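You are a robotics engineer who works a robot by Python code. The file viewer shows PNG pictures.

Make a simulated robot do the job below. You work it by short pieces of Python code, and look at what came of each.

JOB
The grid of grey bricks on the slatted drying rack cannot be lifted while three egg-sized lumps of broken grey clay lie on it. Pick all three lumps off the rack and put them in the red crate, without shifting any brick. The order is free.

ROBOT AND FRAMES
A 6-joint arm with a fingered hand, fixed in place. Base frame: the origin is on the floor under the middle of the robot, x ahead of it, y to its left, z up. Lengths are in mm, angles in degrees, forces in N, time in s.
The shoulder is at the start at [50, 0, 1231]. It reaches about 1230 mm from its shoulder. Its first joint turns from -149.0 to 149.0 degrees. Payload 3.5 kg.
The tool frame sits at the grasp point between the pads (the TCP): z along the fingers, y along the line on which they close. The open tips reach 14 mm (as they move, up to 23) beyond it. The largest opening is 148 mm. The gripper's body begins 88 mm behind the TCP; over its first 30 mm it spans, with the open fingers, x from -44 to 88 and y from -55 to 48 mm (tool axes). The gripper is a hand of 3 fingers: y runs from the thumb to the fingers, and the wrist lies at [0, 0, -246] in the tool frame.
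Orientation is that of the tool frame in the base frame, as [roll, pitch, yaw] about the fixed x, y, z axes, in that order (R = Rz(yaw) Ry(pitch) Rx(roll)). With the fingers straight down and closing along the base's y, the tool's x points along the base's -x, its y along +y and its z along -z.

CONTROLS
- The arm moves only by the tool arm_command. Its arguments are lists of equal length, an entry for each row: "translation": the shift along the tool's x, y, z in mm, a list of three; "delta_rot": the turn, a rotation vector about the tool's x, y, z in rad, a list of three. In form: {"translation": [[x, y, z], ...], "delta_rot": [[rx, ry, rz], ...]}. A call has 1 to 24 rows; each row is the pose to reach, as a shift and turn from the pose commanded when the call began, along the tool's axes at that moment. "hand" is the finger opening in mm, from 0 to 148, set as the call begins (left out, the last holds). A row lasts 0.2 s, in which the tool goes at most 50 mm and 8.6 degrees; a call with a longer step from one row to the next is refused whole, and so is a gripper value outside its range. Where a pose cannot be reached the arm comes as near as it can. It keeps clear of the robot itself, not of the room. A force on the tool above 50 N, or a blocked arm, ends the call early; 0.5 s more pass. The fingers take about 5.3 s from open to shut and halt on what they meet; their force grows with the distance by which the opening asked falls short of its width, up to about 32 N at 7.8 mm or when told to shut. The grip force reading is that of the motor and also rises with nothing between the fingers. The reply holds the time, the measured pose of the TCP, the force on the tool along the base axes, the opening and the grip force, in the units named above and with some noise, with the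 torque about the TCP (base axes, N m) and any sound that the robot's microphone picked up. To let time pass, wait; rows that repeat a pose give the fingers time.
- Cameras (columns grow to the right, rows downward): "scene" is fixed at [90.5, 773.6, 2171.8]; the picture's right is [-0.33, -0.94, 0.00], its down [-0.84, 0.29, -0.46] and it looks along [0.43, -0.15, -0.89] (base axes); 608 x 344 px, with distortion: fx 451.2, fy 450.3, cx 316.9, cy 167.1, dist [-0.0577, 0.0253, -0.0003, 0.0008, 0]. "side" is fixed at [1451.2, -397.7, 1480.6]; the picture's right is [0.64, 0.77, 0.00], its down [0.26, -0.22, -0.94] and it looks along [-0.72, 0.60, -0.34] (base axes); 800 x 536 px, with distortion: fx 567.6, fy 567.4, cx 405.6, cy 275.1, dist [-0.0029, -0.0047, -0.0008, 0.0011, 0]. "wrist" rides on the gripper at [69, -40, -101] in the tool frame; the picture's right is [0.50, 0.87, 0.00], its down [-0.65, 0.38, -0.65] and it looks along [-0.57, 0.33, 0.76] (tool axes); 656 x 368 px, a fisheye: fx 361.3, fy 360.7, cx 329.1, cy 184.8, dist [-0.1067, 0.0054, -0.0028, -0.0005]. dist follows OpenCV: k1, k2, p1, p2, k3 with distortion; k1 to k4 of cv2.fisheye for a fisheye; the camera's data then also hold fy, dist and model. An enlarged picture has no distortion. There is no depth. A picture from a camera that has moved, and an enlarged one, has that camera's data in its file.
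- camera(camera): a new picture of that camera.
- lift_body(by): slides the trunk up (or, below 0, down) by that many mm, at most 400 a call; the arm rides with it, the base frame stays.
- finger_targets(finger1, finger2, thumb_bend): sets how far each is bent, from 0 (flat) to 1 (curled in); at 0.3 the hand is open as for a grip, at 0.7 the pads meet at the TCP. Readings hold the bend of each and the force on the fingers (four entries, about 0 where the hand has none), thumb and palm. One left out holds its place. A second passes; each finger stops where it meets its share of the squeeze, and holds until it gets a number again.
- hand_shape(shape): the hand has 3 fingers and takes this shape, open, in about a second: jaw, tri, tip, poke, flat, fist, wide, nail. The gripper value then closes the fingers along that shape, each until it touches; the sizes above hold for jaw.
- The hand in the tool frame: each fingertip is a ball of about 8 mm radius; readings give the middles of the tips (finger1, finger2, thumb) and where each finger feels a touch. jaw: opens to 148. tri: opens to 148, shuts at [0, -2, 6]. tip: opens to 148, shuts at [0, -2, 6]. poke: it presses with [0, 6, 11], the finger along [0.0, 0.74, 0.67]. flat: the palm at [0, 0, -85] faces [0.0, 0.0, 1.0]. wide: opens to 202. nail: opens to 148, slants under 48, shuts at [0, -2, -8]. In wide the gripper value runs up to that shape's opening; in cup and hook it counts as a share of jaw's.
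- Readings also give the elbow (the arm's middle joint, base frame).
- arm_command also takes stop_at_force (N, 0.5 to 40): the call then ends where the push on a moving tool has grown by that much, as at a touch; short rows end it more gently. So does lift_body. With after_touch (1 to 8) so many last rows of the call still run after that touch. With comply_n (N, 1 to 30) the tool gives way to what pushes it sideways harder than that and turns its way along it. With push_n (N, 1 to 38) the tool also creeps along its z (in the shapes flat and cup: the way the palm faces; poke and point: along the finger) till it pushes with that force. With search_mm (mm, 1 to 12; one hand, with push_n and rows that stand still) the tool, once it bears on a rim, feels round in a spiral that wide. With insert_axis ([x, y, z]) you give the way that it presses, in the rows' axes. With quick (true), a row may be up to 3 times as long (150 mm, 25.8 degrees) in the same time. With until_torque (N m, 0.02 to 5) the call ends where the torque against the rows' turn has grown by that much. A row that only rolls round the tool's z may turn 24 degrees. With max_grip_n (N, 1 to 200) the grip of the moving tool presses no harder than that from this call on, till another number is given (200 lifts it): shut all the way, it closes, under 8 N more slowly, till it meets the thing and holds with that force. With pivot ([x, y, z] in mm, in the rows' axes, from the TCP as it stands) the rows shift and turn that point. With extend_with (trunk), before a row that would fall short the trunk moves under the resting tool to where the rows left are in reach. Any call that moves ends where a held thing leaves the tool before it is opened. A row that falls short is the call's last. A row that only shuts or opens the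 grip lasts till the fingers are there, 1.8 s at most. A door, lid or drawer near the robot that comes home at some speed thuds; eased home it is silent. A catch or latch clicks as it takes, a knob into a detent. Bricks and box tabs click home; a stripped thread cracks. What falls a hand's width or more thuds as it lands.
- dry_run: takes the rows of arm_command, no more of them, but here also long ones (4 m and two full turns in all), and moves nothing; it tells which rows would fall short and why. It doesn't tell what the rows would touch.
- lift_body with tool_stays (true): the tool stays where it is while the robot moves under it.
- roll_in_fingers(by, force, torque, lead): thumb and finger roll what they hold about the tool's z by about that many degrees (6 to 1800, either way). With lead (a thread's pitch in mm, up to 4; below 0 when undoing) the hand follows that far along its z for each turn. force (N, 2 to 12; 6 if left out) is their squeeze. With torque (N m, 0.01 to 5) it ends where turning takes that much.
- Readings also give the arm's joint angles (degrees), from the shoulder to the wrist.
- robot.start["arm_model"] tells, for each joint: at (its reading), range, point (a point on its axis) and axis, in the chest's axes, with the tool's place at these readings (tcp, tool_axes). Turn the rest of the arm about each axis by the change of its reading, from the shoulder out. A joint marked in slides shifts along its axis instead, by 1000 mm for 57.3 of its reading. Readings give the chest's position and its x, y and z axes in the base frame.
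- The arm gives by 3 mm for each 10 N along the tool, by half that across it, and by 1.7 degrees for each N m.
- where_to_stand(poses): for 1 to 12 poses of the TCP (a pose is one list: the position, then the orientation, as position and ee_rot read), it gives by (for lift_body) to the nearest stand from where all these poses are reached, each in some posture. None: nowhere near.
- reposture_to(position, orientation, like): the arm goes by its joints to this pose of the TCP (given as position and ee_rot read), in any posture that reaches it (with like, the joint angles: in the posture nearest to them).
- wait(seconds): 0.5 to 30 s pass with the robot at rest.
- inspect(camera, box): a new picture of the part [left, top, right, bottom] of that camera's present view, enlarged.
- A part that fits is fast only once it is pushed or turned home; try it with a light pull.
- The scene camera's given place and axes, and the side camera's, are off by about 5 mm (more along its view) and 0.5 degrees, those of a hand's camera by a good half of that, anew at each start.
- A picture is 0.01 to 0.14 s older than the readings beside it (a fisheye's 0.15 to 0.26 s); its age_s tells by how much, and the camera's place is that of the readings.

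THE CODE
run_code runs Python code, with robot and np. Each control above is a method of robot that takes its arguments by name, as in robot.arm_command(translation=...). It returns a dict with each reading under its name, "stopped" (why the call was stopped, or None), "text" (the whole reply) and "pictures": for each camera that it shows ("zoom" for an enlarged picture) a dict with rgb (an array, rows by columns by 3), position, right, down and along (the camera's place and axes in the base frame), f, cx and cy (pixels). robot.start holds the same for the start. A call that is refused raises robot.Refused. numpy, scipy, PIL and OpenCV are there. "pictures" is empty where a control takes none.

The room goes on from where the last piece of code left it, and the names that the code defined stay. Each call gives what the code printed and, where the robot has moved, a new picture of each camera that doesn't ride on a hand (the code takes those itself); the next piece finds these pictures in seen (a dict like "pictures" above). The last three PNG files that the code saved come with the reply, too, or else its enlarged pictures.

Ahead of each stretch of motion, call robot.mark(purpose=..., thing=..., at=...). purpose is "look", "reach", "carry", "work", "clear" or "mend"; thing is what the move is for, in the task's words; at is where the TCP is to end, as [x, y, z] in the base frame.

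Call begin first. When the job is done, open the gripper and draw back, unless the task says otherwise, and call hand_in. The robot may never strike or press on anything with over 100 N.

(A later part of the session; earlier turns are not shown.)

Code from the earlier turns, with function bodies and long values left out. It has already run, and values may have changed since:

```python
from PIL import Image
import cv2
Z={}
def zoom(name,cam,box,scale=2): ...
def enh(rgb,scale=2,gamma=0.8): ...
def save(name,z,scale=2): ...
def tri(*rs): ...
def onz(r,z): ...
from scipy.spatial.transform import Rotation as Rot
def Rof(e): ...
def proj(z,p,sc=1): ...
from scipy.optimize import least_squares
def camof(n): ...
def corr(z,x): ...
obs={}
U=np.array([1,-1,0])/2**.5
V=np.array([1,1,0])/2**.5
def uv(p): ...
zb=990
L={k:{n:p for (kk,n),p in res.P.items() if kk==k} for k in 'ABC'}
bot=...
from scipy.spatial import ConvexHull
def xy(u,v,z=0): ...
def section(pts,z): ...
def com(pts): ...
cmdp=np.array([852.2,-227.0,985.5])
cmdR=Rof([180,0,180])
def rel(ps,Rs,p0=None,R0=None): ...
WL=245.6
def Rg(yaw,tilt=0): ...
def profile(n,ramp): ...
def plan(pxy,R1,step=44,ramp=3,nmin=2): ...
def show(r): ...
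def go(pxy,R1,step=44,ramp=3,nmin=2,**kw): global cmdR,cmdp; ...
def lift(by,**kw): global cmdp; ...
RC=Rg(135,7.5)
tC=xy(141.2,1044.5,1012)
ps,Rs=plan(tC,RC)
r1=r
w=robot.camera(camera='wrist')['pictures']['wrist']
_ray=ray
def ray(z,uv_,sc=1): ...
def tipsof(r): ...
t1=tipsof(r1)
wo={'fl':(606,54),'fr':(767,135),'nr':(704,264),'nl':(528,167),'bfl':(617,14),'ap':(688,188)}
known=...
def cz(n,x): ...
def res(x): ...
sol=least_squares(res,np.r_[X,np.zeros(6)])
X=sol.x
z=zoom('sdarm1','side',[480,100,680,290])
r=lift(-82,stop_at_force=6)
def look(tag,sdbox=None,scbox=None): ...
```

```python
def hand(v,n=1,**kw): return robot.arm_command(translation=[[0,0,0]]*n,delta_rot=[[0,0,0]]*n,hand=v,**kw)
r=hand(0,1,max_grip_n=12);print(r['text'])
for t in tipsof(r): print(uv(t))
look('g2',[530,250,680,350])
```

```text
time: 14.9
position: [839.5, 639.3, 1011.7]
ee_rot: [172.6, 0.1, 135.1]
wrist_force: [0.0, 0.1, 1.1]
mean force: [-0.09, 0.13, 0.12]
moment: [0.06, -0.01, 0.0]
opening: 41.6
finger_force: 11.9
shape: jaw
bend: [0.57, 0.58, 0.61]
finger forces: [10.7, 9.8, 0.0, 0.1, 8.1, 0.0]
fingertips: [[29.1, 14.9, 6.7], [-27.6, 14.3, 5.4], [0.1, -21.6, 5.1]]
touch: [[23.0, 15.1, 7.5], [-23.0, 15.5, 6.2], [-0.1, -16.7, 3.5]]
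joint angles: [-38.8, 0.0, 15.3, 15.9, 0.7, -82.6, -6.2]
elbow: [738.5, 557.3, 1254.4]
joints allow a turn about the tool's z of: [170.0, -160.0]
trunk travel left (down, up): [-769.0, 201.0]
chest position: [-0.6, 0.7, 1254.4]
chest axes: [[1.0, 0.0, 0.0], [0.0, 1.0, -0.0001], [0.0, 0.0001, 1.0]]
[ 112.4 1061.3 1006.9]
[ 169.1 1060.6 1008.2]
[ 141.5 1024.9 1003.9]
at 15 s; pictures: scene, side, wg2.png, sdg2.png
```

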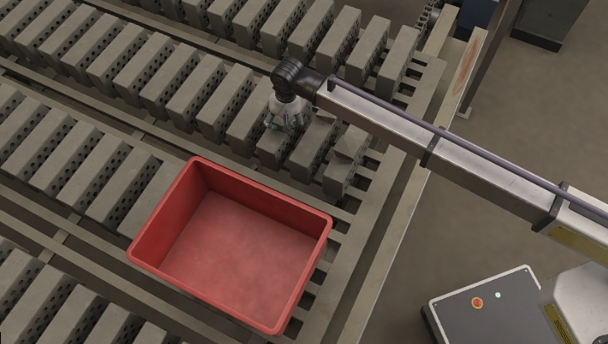

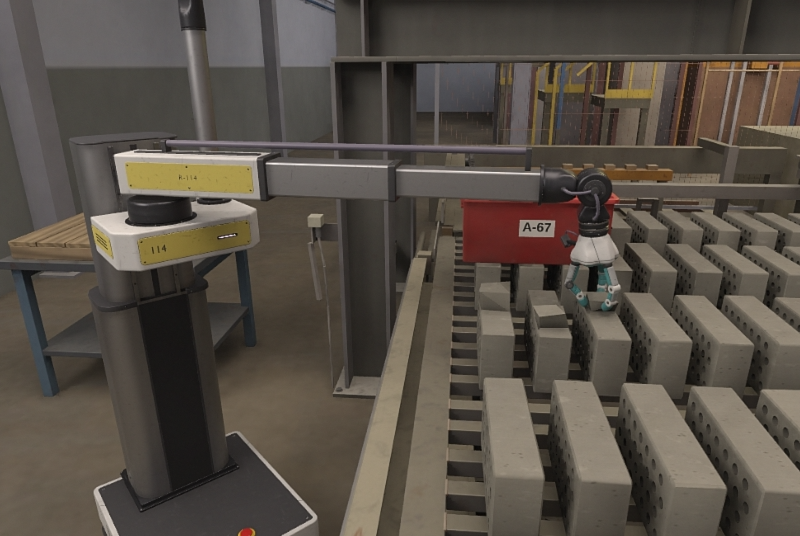

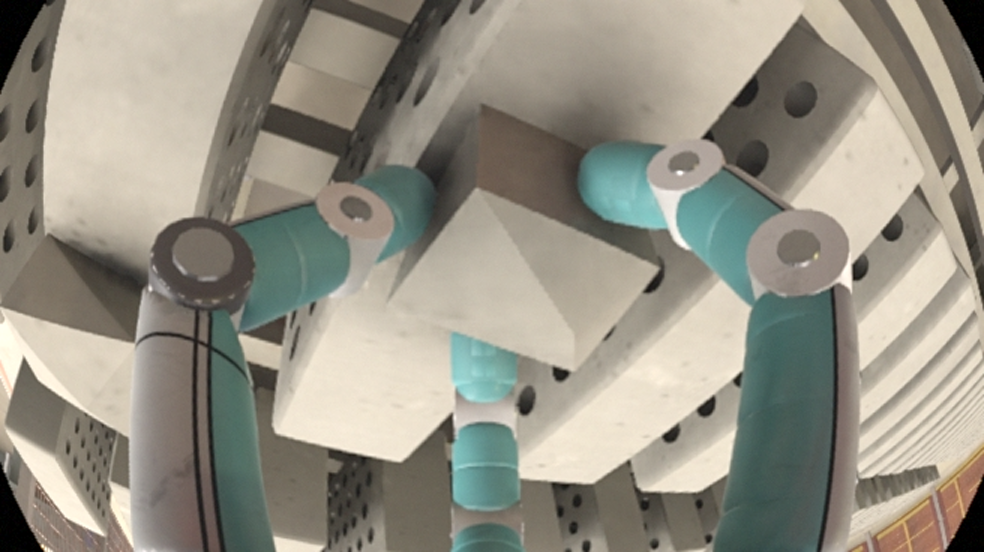

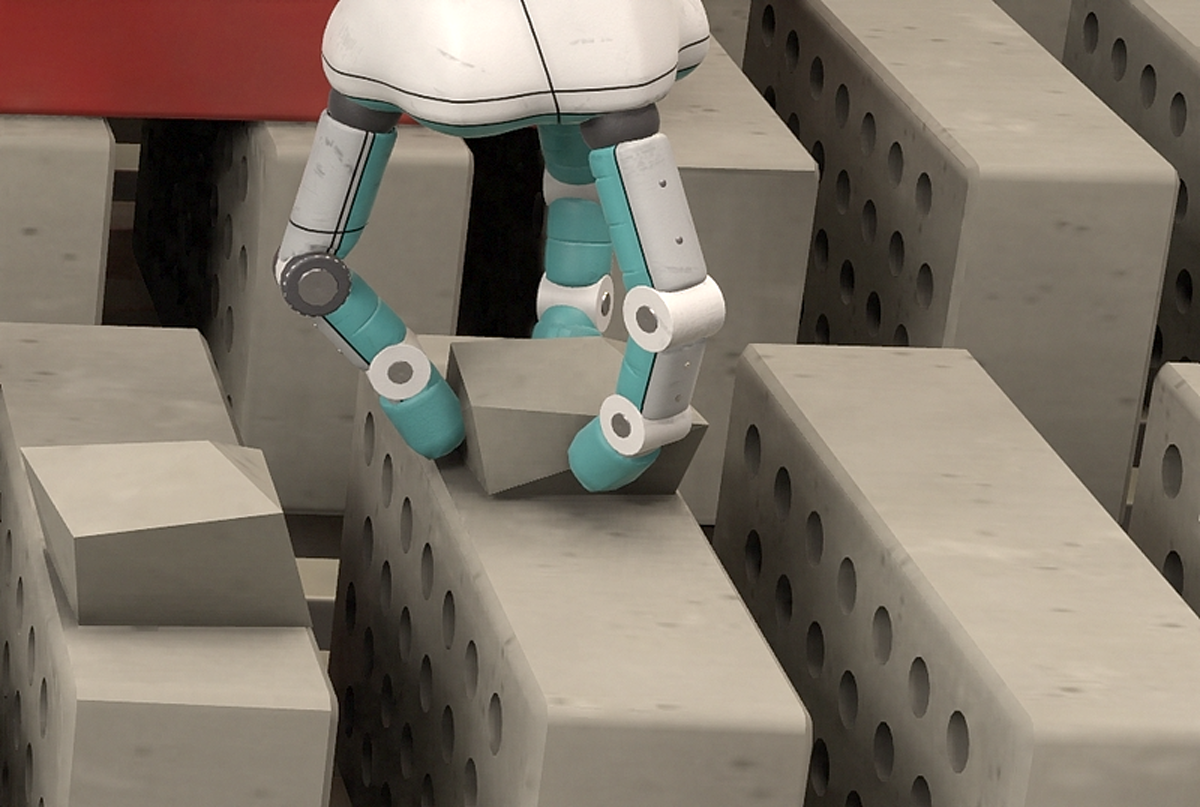

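```python
dC=xy(-262,1008,1016)
robot.mark(purpose='carry',thing='far lump of broken grey clay',at=dC.tolist())
r=lift(200);show(r)
look('g3',[520,140,700,350])
```

```text
stopped the held thing left the tool; the commanded pose is now the measured one; time 16.3; position [840.2, 640.6, 1058.6]; ee_rot [172.3, 0.3, 135.0]; wrist_force [0.3, 0.1, -0.4]; moment [0.0, -0.02, -0.01]; opening 21.0; finger_force 12.3; bend [0.72, 0.72, 0.67]; finger forces [0.0, 0.0, 0.0, 0.1, 0.1, 0.1]; fingertips [[7.1, 5.5, -0.1], [-7.0, 3.7, -1.2], [0.9, -7.2, 0.8]]; trunk travel left (down, up) [-820.0, 150.0];
at 17 s; pictures: scene, side, wg3.png, sdg3.png
```

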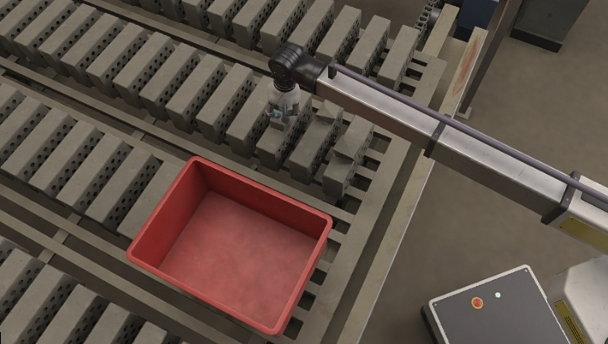

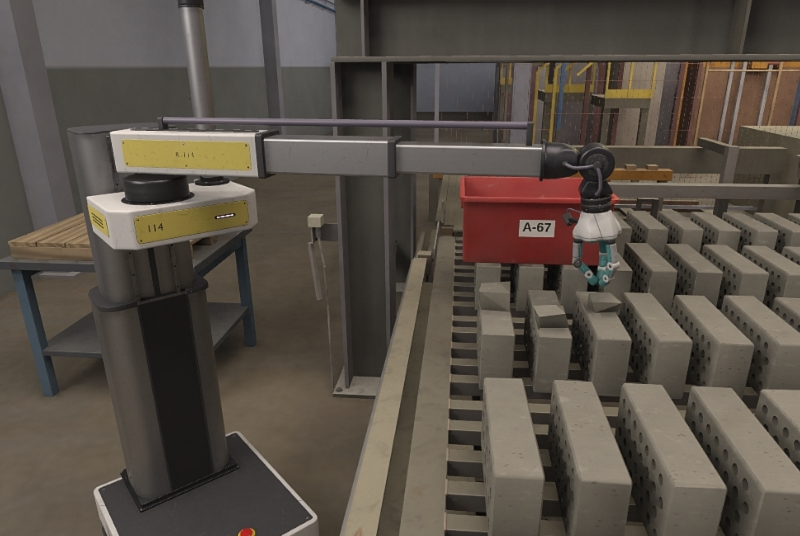

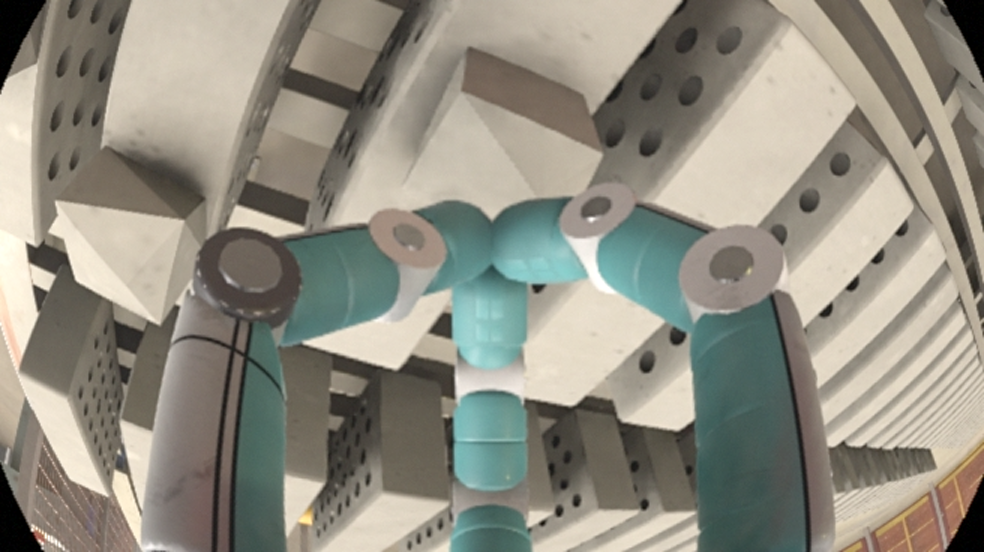

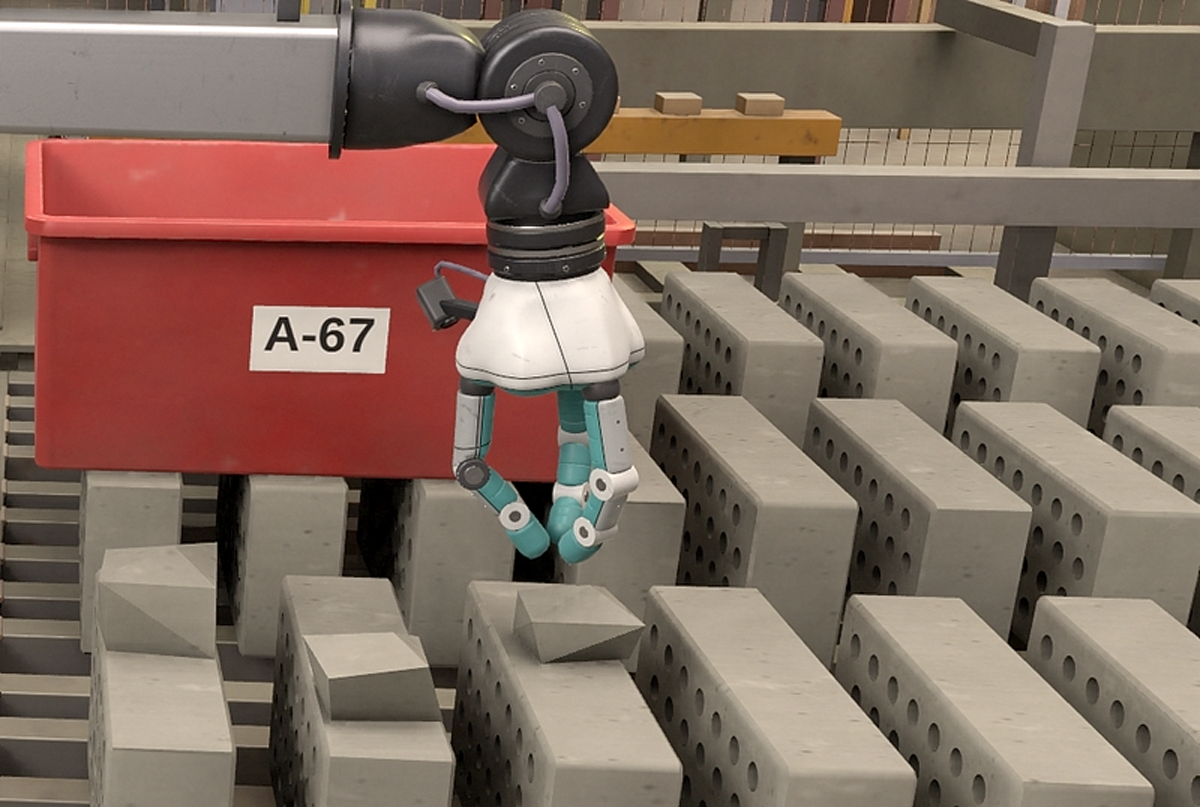

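```python
print(r['text']);r3=r
z=zoom('sd2b','side',[530,265,660,352]); save('sd2b',z,1.5)
z=zoom('sc1b','scene',[265,95,371,165]); save('sc1b',z)
z=zoom('wz3','wrist',[230,10,450,150]); save('wz3',z,2)
```

```text
time: 16.3
position: [840.2, 640.6, 1058.6]
ee_rot: [172.3, 0.3, 135.0]
wrist_force: [0.3, 0.1, -0.4]
moment: [0.0, -0.02, -0.01]
opening: 21.0
finger_force: 12.3
shape: jaw
bend: [0.72, 0.72, 0.67]
finger forces: [0.0, 0.0, 0.0, 0.1, 0.1, 0.1]
fingertips: [[7.1, 5.5, -0.1], [-7.0, 3.7, -1.2], [0.9, -7.2, 0.8]]
joint angles: [-38.8, 0.0, 15.3, 15.8, 0.7, -82.3, -6.2]
elbow: [737.8, 555.2, 1307.0]
trunk travel left (down, up): [-820.0, 150.0]
chest position: [0.9, 1.4, 1304.0]
chest axes: [[1.0, 0.0, -0.0007], [0.0, 1.0, -0.001], [0.0007, 0.001, 1.0]]
stopped: the held thing left the tool; the commanded pose is now the measured one
at 17 s; pictures: sd2b.png, sc1b.png, wz3.png
```

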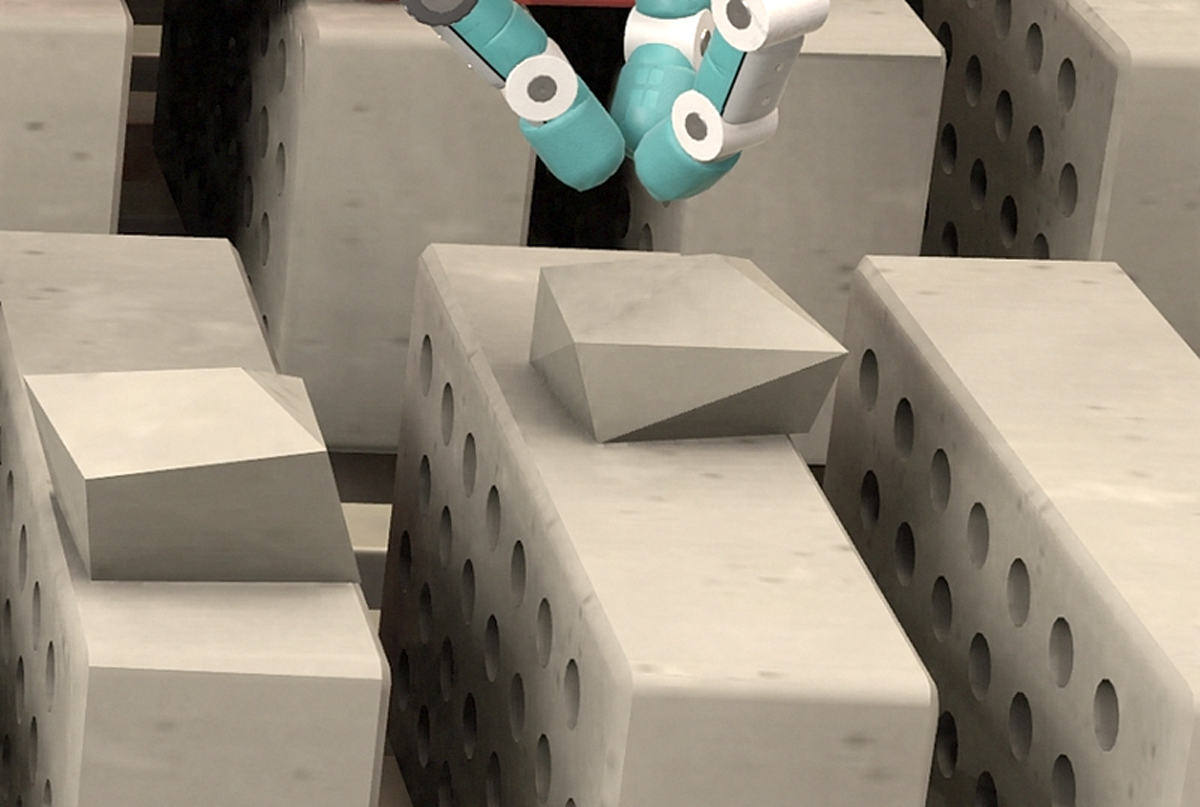

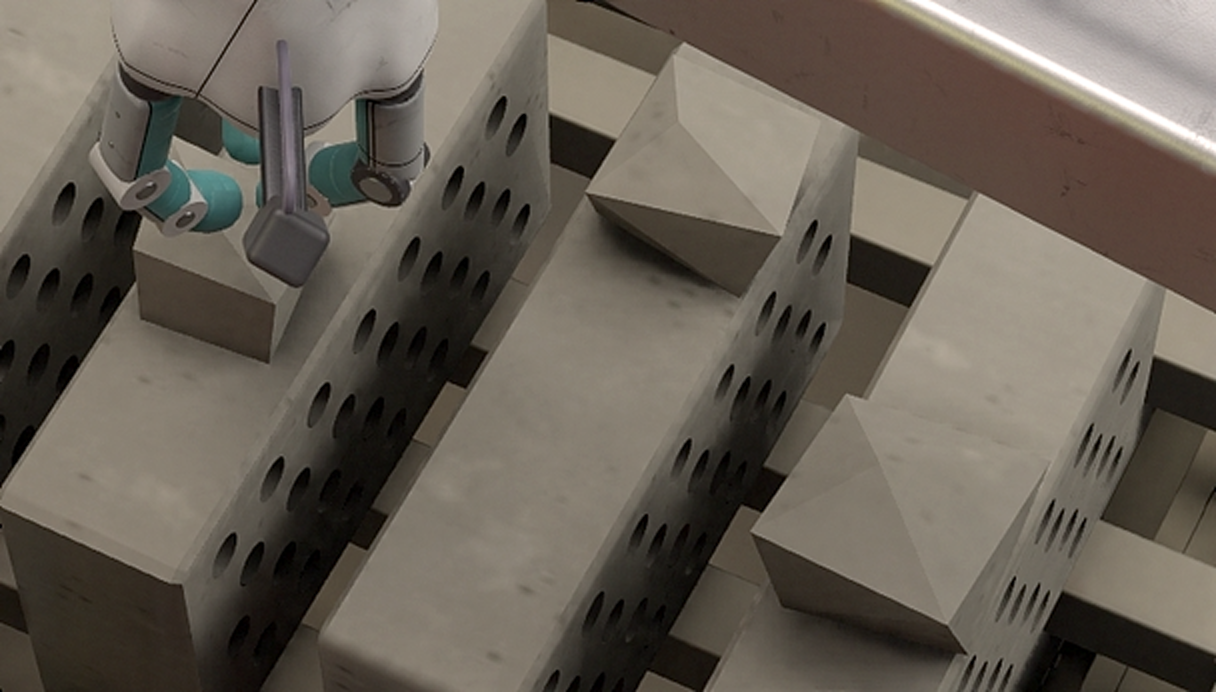

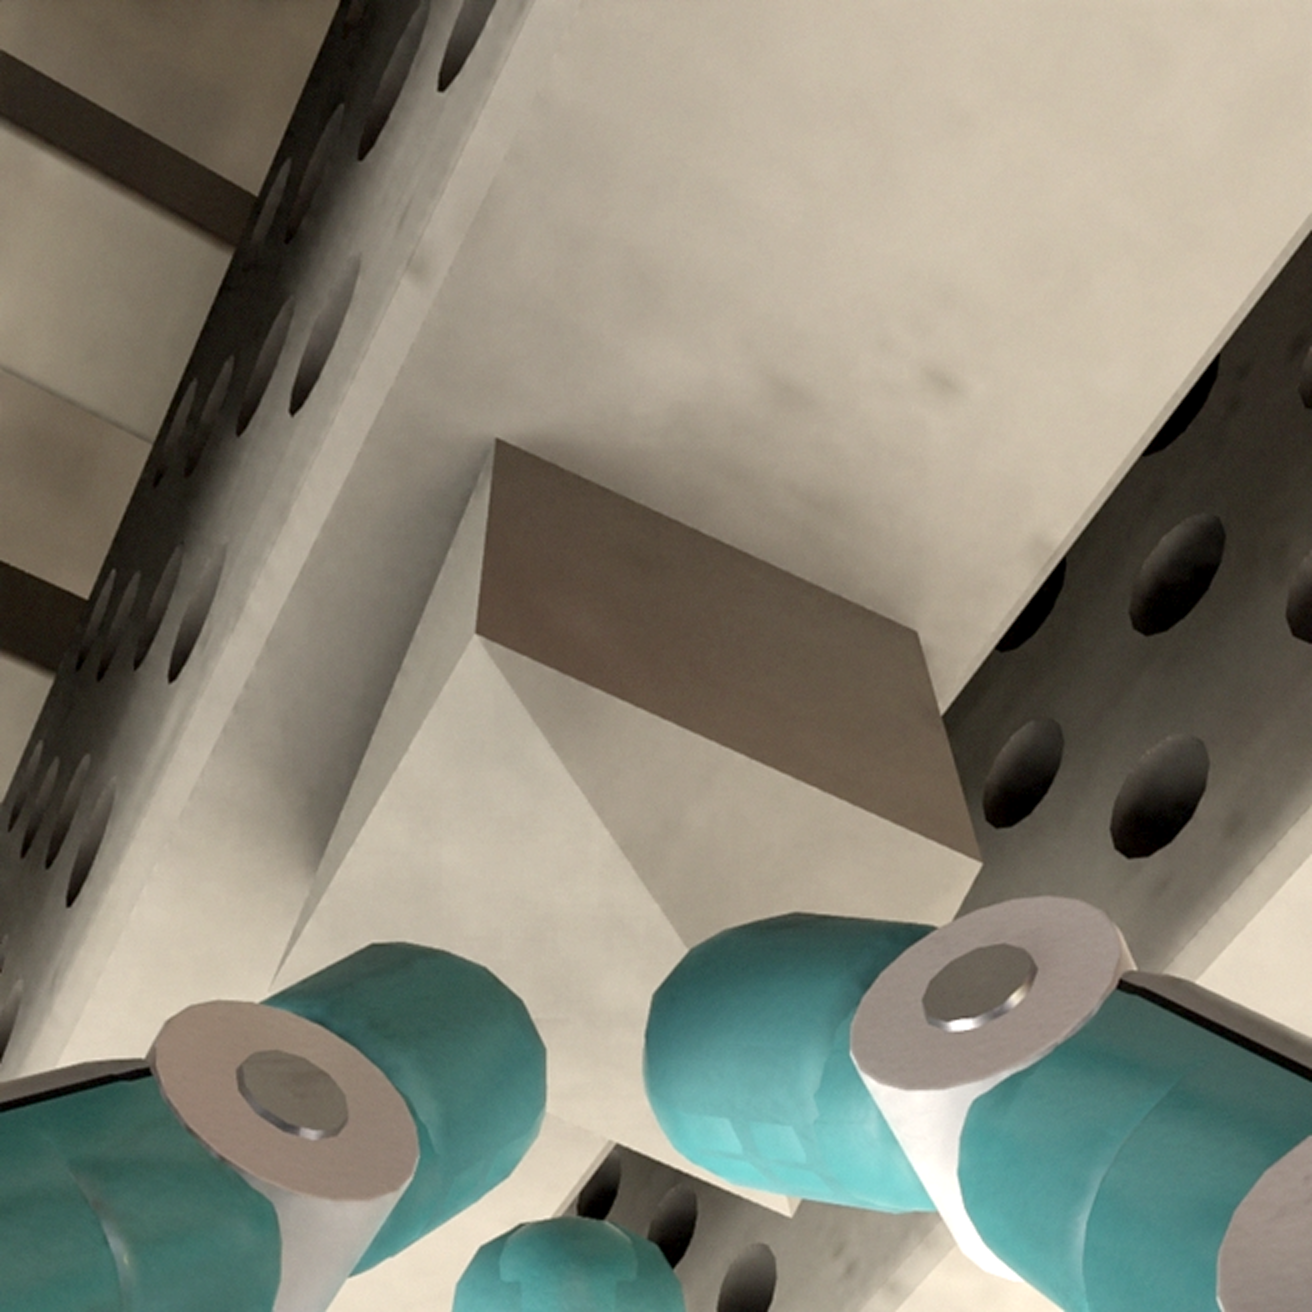

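```python
ims=[]
for i in range(4):
    q=robot.camera(camera='wrist');print(q['text'].replace('\n','; '))
    ims.append(q['pictures']['wrist']['rgb'])
Z['w4']=q['pictures']['wrist']
Image.fromarray(np.vstack([np.hstack(ims[:2]),np.hstack(ims[2:])])).save('seq.png')
# refresh lump models with the refined cameras
L={k:{n:p for (kk,n),p in res.P.items() if kk==k} for k in 'ABC'}
bot['B']['bfr']=('scB',2,(357,468))
for k in bot:
    for n,(im,sc,a) in bot[k].items(): L[k][n]=onz(ray(cz(im,X),a,sc),zb)
def fitpose(M,ob):
    c=np.mean(list(M.values()),0)
    def tf(x): return {n:c+x[:3]+Rot.from_rotvec(np.radians(x[3:])).apply(p-c) for n,p in M.items()}
    def f(x):
        T=tf(x);r=[]
        for n,im,sc,a in ob:
            o,d=ray(cz(im,X),a,sc);p=T[n];r+=list(o+d*((p-o)@d)-p)
        return np.array(r)
    so=least_squares(f,np.zeros(6));print('shift',uv(so.x[:3]),'turn',uv(so.x[3:]),'rms',np.sqrt(np.mean(so.fun**2)))
    return tf(so.x)
LC2=fitpose(L['C'],[('nr','sd2b',1.5,(848,352)),('nl','sd2b',1.5,(576,343)),('fl','sd2b',1.5,(541,267)),('fr','sd2b',1.5,(749,259)),('bfl','sd2b',1.5,(529,362)),('bnl','sd2b',1.5,(598,442)),('bnr','sd2b',1.5,(809,433)),
 ('fl','sc1b',2,(274,304)),('fr','sc1b',2,(134,249)),('bfr','sc1b',2,(141,319)),('bfl','sc1b',2,(269,361))])
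_=fitpose(L['C'],[('nr','sdg2',1.5,(708,424)),('nl','sdg2',1.5,(472,407)),('fl','sdg2',1.5,(451,342)),('bnl','sdg2',1.5,(491,494)),('bnr','sdg2',1.5,(677,493)),
 ('fl','wg2',1.5,(479,188)),('fr','wg2',1.5,(658,269)),('nr','wg2',1.5,(574,371)),('bfl','wg2',1.5,(483,104)),('nl','wg2',1.5,(388,301))])
_=fitpose(L['C'],[('nl','sdg1',1.5,(461,411)),('fl','sdg1',1.5,(442,347)),('bnl','sdg1',1.5,(482,498)),
 ('fl','wg1',1.5,(470,181)),('fr','wg1',1.5,(654,263)),('nr','wg1',1.5,(568,369)),('bfl','wg1',1.5,(476,98)),('nl','wg1',1.5,(381,297))])
```

```text
taken
taken
taken
taken
shift [3.  6.9 0.2] turn [-0.2  0.5  3.1] rms 0.21879852922318818
shift [0.4 1.8 1.3] turn [-1.   0.8  0.2] rms 0.24687484903171897
shift [ 0.2 -0.2  0.5] turn [-0.2  0.4  0.2] rms 0.38832522924749535
at 17 s; pictures: seq.png
```

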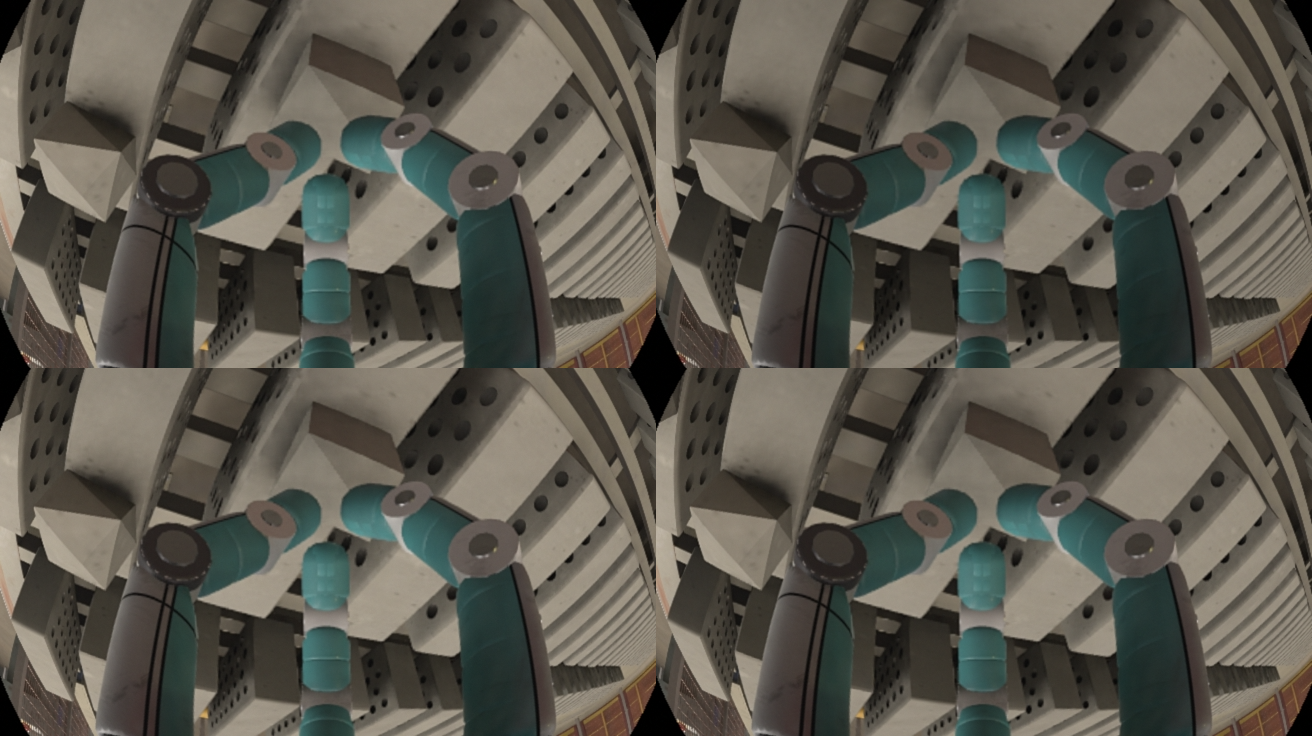

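```python
def hullof(M):
    pts=np.array(list(M.values()));h=ConvexHull(pts);return pts,h
def closest(pts,h,p):
    best=None
    for t,e in zip(h.simplices,h.equations):
        a,b,c=pts[t];n=e[:3];q=p-n*(n@p+e[3])
        w=np.linalg.lstsq(np.c_[b-a,c-a],q-a,rcond=None)[0]
        cands=[q] if (w.min()>=0 and w.sum()<=1) else [x+(y-x)*np.clip((p-x)@(y-x)/((y-x)@(y-x)),0,1) for x,y in((a,b),(b,c),(c,a))]
        for q in cands:
            d=np.linalg.norm(p-q)
            if best is None or d<best[0]: best=(d,q)
    return best
FD=[np.array([np.cos(np.radians(a)),np.sin(np.radians(a)),0]) for a in (30,150,270)]
def contacts(M,p,R,rad=7.5):
    pts,h=hullof(M);out=[]
    for d in FD:
        r_=70
        for i in range(30):
            c=p+R@(d*r_+[0,0,6]);dist,q=closest(pts,h,c)
            if dist-rad<.05 or r_<8: break
            r_-=dist-rad
        n=(c-q)/dist;out.append((r_,c,q,n,R@d))
    return out
def tiltfor(u,v,rmax=988):
    vw=35.36+np.sqrt(rmax**2-(u-35.36)**2);return max(0,np.degrees(np.arcsin((v-vw)/WL)))
def report(M,u,v,z,yaw,tilt=None):
    tilt=tiltfor(u,v) if tilt is None else tilt
    print('grip',u,v,z,yaw,'tilt %.1f'%tilt)
    for nm,(r_,c,q,n,d) in zip(('f1','f2','th'),contacts(M,xy(u,v,z),Rg(yaw,tilt))):
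        n_=uv(n);print('  ',nm,'r %.1f'%r_,'tip',uv(c),'touch',uv(q),'az %.0f el %.0f'%(np.degrees(np.arctan2(n_[1],n_[0])),np.degrees(np.arcsin(n_[2]))),'off-normal %.0f'%np.degrees(np.arccos(n@d)))
def faces(M):
    pts=np.array([uv(p) for p in M.values()]);h=ConvexHull(pts);names=list(M)
    print({n:np.round(p,1).tolist() for n,p in zip(names,pts)},com(pts))
    for t,e in zip(h.simplices,h.equations):
        if abs(e[2])<.7: print('   ',[names[i] for i in t],'az %.0f el %.0f'%(np.degrees(np.arctan2(e[1],e[0])),np.degrees(np.arcsin(e[2]))))
faces(LC2)
report(L['C'],141.5,1045.5,1011.5,135,7.3)
for u in (150,154,158):
    report(LC2,u,1061,1011.5,113)
report(LC2,154,1058,1011.5,113)
faces(L['B']);faces(L['A'])
```

```text
{'nr': [169.2, 1094.0, 1015.9], 'nl': [165.8, 1034.1, 1014.9], 'fl': [126.9, 1034.4, 1017.7], 'fr': [124.1, 1082.0, 1020.5], 'ap': [144.7, 1069.1, 1029.4], 'bfl': [121.4, 1035.9, 991.0], 'bnl': [165.4, 1041.7, 990.1], 'bnr': [155.5, 1091.4, 989.9], 'bfr': [118.1, 1079.7, 990.3]} (array([ 144.5, 1062.3, 1006.2]), np.float64(68.58252284529796))
    ['bnl', 'nl', 'nr'] az -3 el -2
    ['fr', 'fl', 'bfr'] az -176 el 12
    ['bnr', 'bnl', 'nr'] az 11 el -28
    ['bnr', 'fr', 'bfr'] az 107 el -1
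    ['bnr', 'fr', 'nr'] az 105 el 2
    ['bfl', 'fl', 'bfr'] az -176 el 11
    ['bfl', 'fl', 'nl'] az -91 el -3
    ['bfl', 'bnl', 'nl'] az -83 el -17
grip 141.5 1045.5 1011.5 135 tilt 7.3
   f1 r 33.8 tip [ 112.2 1063.  1007.7] touch [ 119.6 1063.2 1006.3] az -179 el 11 off-normal 31
   f2 r 36.2 tip [ 172.8 1064.2 1007.8] touch [ 165.4 1065.  1008. ] az -6 el -1 off-normal 36
   th r 26.0 tip [ 141.5 1020.5 1002.3] touch [ 141.4 1027.9 1003.8] az -89 el -12 off-normal 5
grip 150 1061 1011.5 113 tilt 10.4
   f1 r 37.0 tip [ 127.2 1090.7 1010.9] touch [ 129.5 1083.6 1011. ] az 107 el -1 off-normal 23
   f2 r 25.1 tip [ 174.8 1065.5 1006.2] touch [ 167.3 1065.9 1006.5] az -3 el -2 off-normal 12
   th r 37.7 tip [ 135.9 1027.7  999.3] touch [ 136.  1035.2  999.7] az -91 el -3 off-normal 22
grip 154 1061 1011.5 113 tilt 10.5
   f1 r 38.3 tip [ 130.4 1091.7 1011.1] touch [ 132.7 1084.6 1011.2] az 107 el -1 off-normal 23
   f2 r 21.0 tip [ 174.8 1065.  1006.1] touch [ 167.3 1065.4 1006.4] az -3 el -2 off-normal 12
   th r 37.6 tip [ 139.9 1027.8  999.2] touch [ 139.4 1035.1 1000.7] az -86 el -11 off-normal 26
grip 158 1061 1011.5 113 tilt 10.6
   f1 r 39.4 tip [ 133.7 1092.7 1011.3] touch [ 135.6 1085.4 1011.1] az 105 el 2 off-normal 25
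   f2 r 16.9 tip [ 174.8 1064.4 1006. ] touch [ 167.3 1064.8 1006.3] az -3 el -2 off-normal 12
   th r 37.2 tip [ 144.1 1028.2  999.2] touch [ 143.2 1035.4 1001.5] az -83 el -17 off-normal 30
grip 154 1058 1011.5 113 tilt 9.8
   f1 r 41.4 tip [ 128.5 1091.1 1011.1] touch [ 130.8 1084.  1011.2] az 107 el -1 off-normal 23
   f2 r 20.8 tip [ 174.6 1061.9 1006.1] touch [ 167.1 1062.3 1006.3] az -3 el -2 off-normal 12
   th r 34.3 tip [ 141.2 1027.7 1000.2] touch [ 140.8 1035.1 1001.4] az -87 el -9 off-normal 25
{'nr': [258.3, 961.7, 1026.3], 'nl': [260.1, 912.2, 1018.4], 'fl': [214.1, 904.2, 1022.1], 'fr': [203.9, 966.0, 1019.7], 'ap': [231.7, 947.8, 1033.3], 'bfl': [207.9, 913.7, 991.3], 'bnl': [249.5, 916.8, 990.0], 'bnr': [245.9, 974.6, 990.0], 'bfr': [216.3, 968.5, 990.0]} (array([ 231.4,  939.9, 1008.8]), np.float64(90.97407768868217))
    ['bnl', 'fl', 'nl'] az -81 el -12
    ['bnr', 'bnl', 'nl'] az 4 el -20
    ['bfl', 'fl', 'fr'] az -171 el 9
    ['bfl', 'bnl', 'fl'] az -86 el -18
    ['nr', 'bnr', 'nl'] az 5 el -17
    ['nr', 'bnr', 'fr'] az 88 el 19
    ['bfr', 'bnr', 'fr'] az 102 el -0
    ['bfr', 'bfl', 'fr'] az 172 el -22
{'nr': [167.4, 860.6, 1029.2], 'nl': [168.5, 796.4, 1031.4], 'fl': [109.1, 801.9, 1028.1], 'fr': [108.9, 865.4, 1034.4], 'ap': [143.0, 840.1, 1044.2], 'bnl': [168.3, 802.7, 990.0], 'bnr': [175.3, 862.0, 990.0], 'bfr': [112.8, 856.0, 990.0], 'bfl': [122.4, 799.0, 990.0]} (array([ 141.2,  831.7, 1013.3]), np.float64(164.85611343163046))
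    ['bnl', 'nl', 'bnr'] az -7 el -1
    ['bfr', 'bnr', 'fr'] az 96 el -12
    ['nr', 'bnr', 'fr'] az 85 el 3
    ['nr', 'nl', 'bnr'] az 1 el 11
    ['fl', 'bfr', 'fr'] az 180 el -5
    ['bfl', 'fl', 'bfr'] az -170 el -18
    ['bfl', 'bnl', 'nl'] az -85 el -9
    ['bfl', 'fl', 'nl'] az -95 el 2
at 17 s; pictures: none, as the robot has not moved
```

```python
print(cmdp)
for dz in (-20,0,20):
    print(dz,robot.dry_run(**rel([cmdp+[0,0,dz]],[cmdR]))['text'])
print([cmdp+cmdR@np.array(t) for t in r3['fingertips']])
```

```text
[ 838.4  638.7 1058.6]
-20 would fall short: row 1 (row 1: joint 3 at its end (1 is at the shoulder); short by 20.0 mm and 0.0 degrees; no clear posture reaches the last pose from here; with extend_with the robot looks for a place from which the rows are in reach)
fingertips at the last pose, as now bent (base frame): [[837.0, 652.0, 1036.0], [852.0, 636.0, 1036.0], [835.0, 634.0, 1034.0]]
0 every row is in reach
fingertips at the last pose, as now bent (base frame): [[837.0, 652.0, 1056.0], [852.0, 636.0, 1056.0], [835.0, 634.0, 1054.0]]
20 would fall short: row 1 (row 1: joint 3 at its end (1 is at the shoulder); short by 20.0 mm and 0.0 degrees; no clear posture reaches the last pose from here; with extend_with the robot looks for a place from which the rows are in reach)
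fingertips at the last pose, as now bent (base frame): [[837.0, 652.0, 1076.0], [852.0, 636.0, 1076.0], [835.0, 634.0, 1074.0]]
[array([ 837.2,  647.6, 1059.4]), array([ 845.8,  636.3, 1060.3]), array([ 832.8,  634.4, 1056.9])]
at 17 s; pictures: scene, side
```

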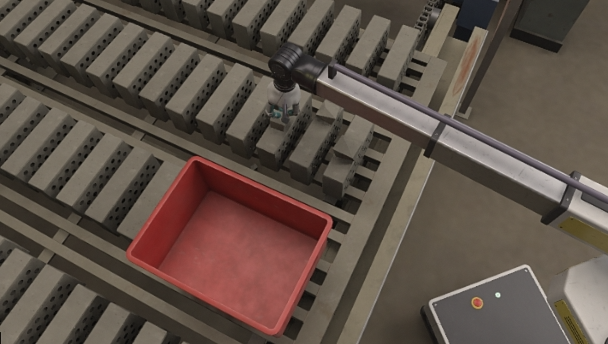

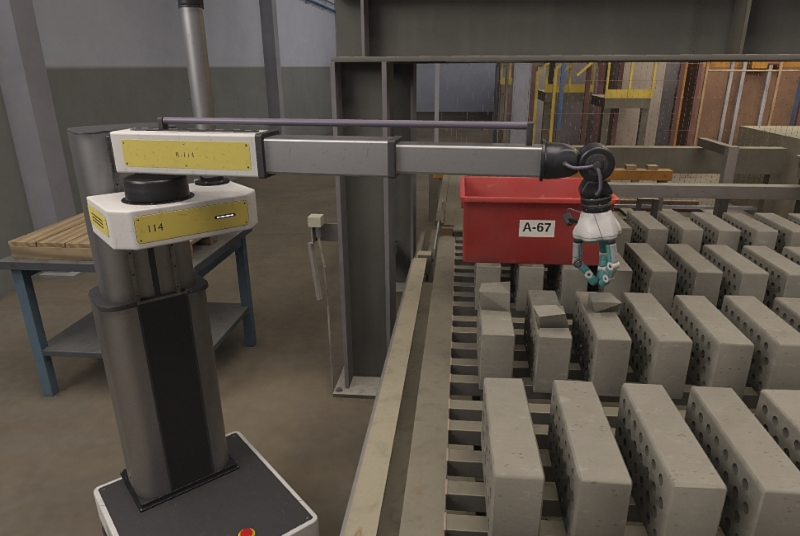

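```python
cmdp=np.array([839.5,639.5,1061.3]);cmdR=Rg(135,7.5)
tC=xy(152,1060.3,1012.5);RC=Rg(113,10.8)
robot.mark(purpose='mend',thing='far lump of broken grey clay',at=tC.tolist())
r=go(tC,RC,nmin=14,hand=90);print(r['text'])
print(uv(cmdp),uv(np.array(r['position'])))
for t in tipsof(r): print(uv(t))
look('g4',[530,250,680,350])
```

```text
time: 20.4
position: [857.2, 641.4, 1063.1]
ee_rot: [169.6, -3.8, 113.2]
wrist_force: [0.4, 0.3, -0.1]
moment: [-0.01, 0.0, 0.0]
opening: 89.6
finger_force: 0.2
shape: jaw
bend: [0.46, 0.46, 0.46]
finger forces: [0.0, 0.1, 0.0, 0.1, 0.0, 0.0]
fingertips: [[46.0, 25.4, 6.1], [-46.2, 25.6, 6.0], [0.2, -52.6, 5.7]]
joint angles: [-38.3, 0.0, 15.3, 15.9, 0.9, -79.0, 15.3]
elbow: [741.8, 549.2, 1304.9]
joints allow a turn about the tool's z of: [150.0, -180.0]
trunk travel left (down, up): [-820.0, 150.0]
chest position: [0.4, -0.2, 1304.9]
chest axes: [[1.0, 0.0, 0.0], [0.0, 1.0, -0.0001], [0.0, 0.0001, 1.0]]
[ 152.  1060.3 1063.5] [ 152.6 1059.7 1063.1]
[ 119.6 1101.  1064.7]
[ 205.1 1067.  1058.8]
[ 132.6 1013.  1048. ]
at 20 s; pictures: scene, side, wg4.png, sdg4.png
```

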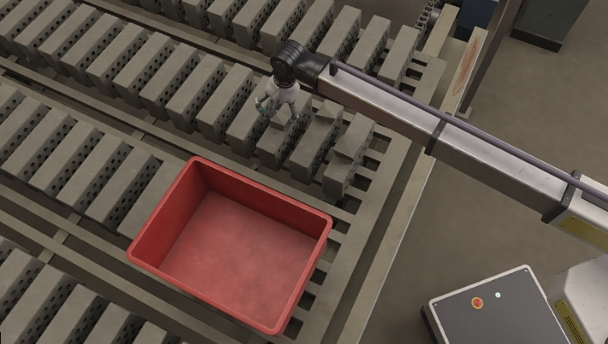

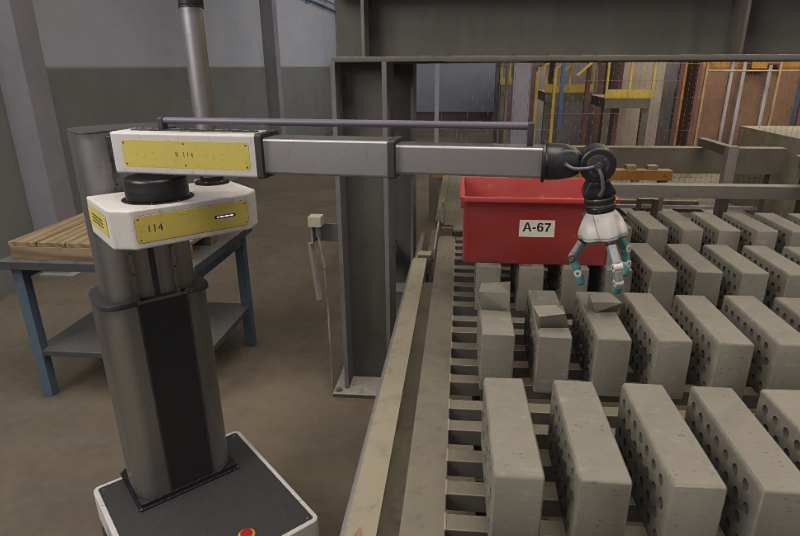

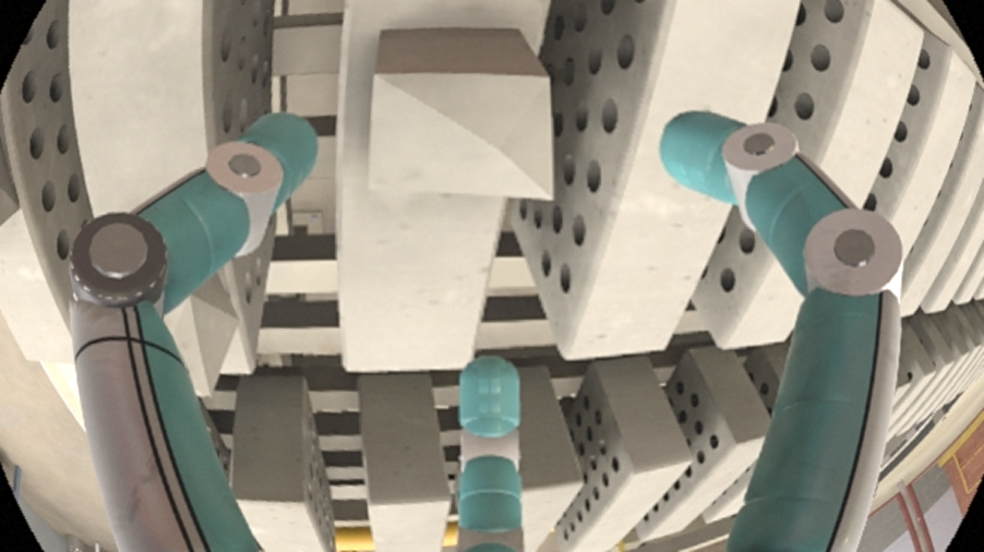

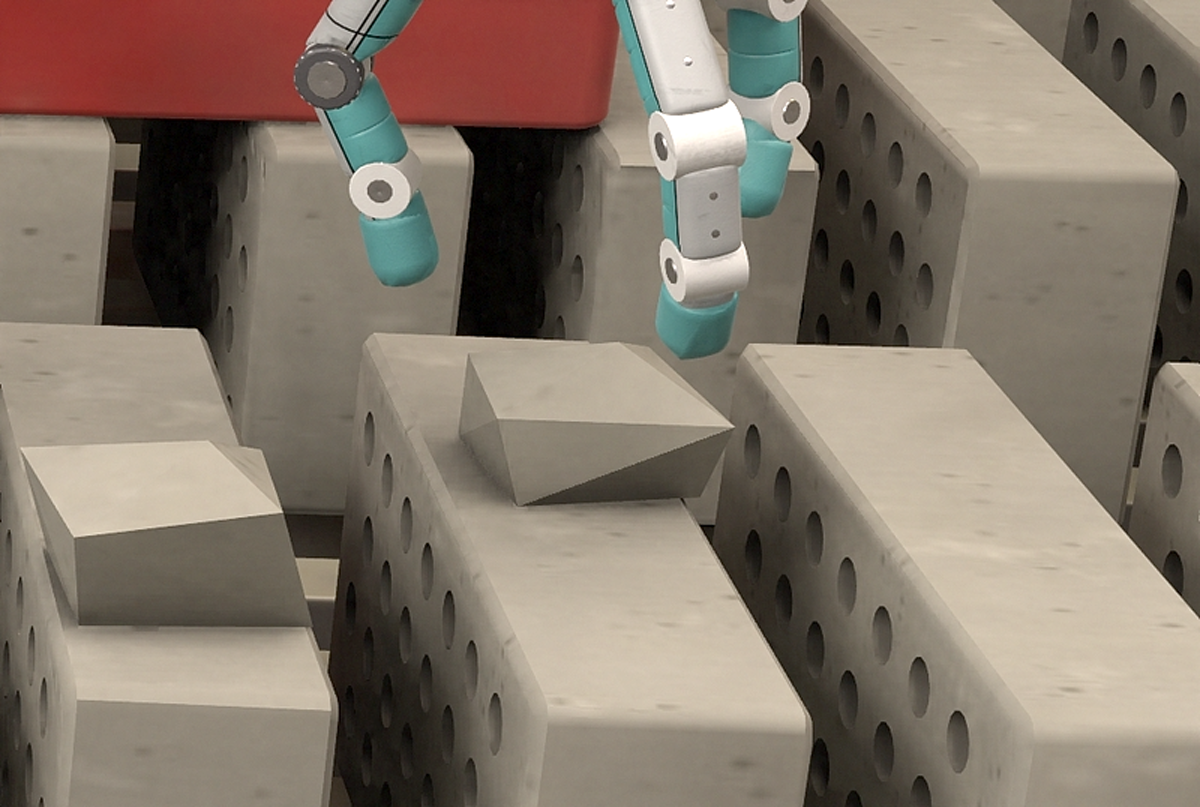

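```python
r=lift(-50.5,stop_at_force=5);show(r)
assert not r['stopped']
r=hand(0,1,max_grip_n=12);print(r['text'])
for t in tipsof(r): print(uv(t))
look('g5',[530,250,680,350])
```

```text
stopped None; time 24.0; position [857.7, 641.8, 1013.1]; ee_rot [169.6, -3.8, 113.2]; wrist_force [0.3, -0.2, -0.2]; moment [0.02, -0.01, -0.01]; opening 89.6; finger_force 0.1; bend [0.46, 0.46, 0.46]; finger forces [0.1, 0.1, 0.1, 0.0, 0.0, 0.1]; fingertips [[46.0, 25.4, 6.1], [-46.2, 25.6, 6.0], [0.2, -52.6, 5.7]]; trunk travel left (down, up) [-769.0, 201.0]; 
time: 26.9
position: [857.9, 641.7, 1013.0]
ee_rot: [169.7, -3.8, 113.2]
wrist_force: [-0.5, -0.9, 0.0]
mean force: [-0.08, -0.08, 0.18]
moment: [0.0, -0.01, 0.01]
opening: 47.5
finger_force: 12.1
shape: jaw
bend: [0.54, 0.64, 0.56]
finger forces: [9.5, 8.5, 0.0, 0.0, 9.7, 0.0]
fingertips: [[31.7, 19.7, 6.0], [-16.9, 9.8, 5.4], [-0.2, -34.0, 5.6]]
touch: [[29.4, 14.7, 5.0], [-12.0, 7.2, 6.3], [2.0, -29.1, 6.5]]
joint angles: [-38.3, 0.0, 15.3, 15.9, 0.9, -79.1, 15.4]
elbow: [745.6, 547.1, 1253.2]
joints allow a turn about the tool's z of: [150.0, -180.0]
trunk travel left (down, up): [-769.0, 201.0]
chest position: [0.3, 0.7, 1254.3]
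chest axes: [[1.0, -0.0001, -0.0001], [0.0001, 1.0, -0.0001], [0.0001, 0.0001, 1.0]]
[ 131.  1091.2 1012.7]
[ 172.3 1064.1 1008.3]
[ 140.3 1030.5 1001.4]
at 27 s; pictures: scene, side, wg5.png, sdg5.png
```

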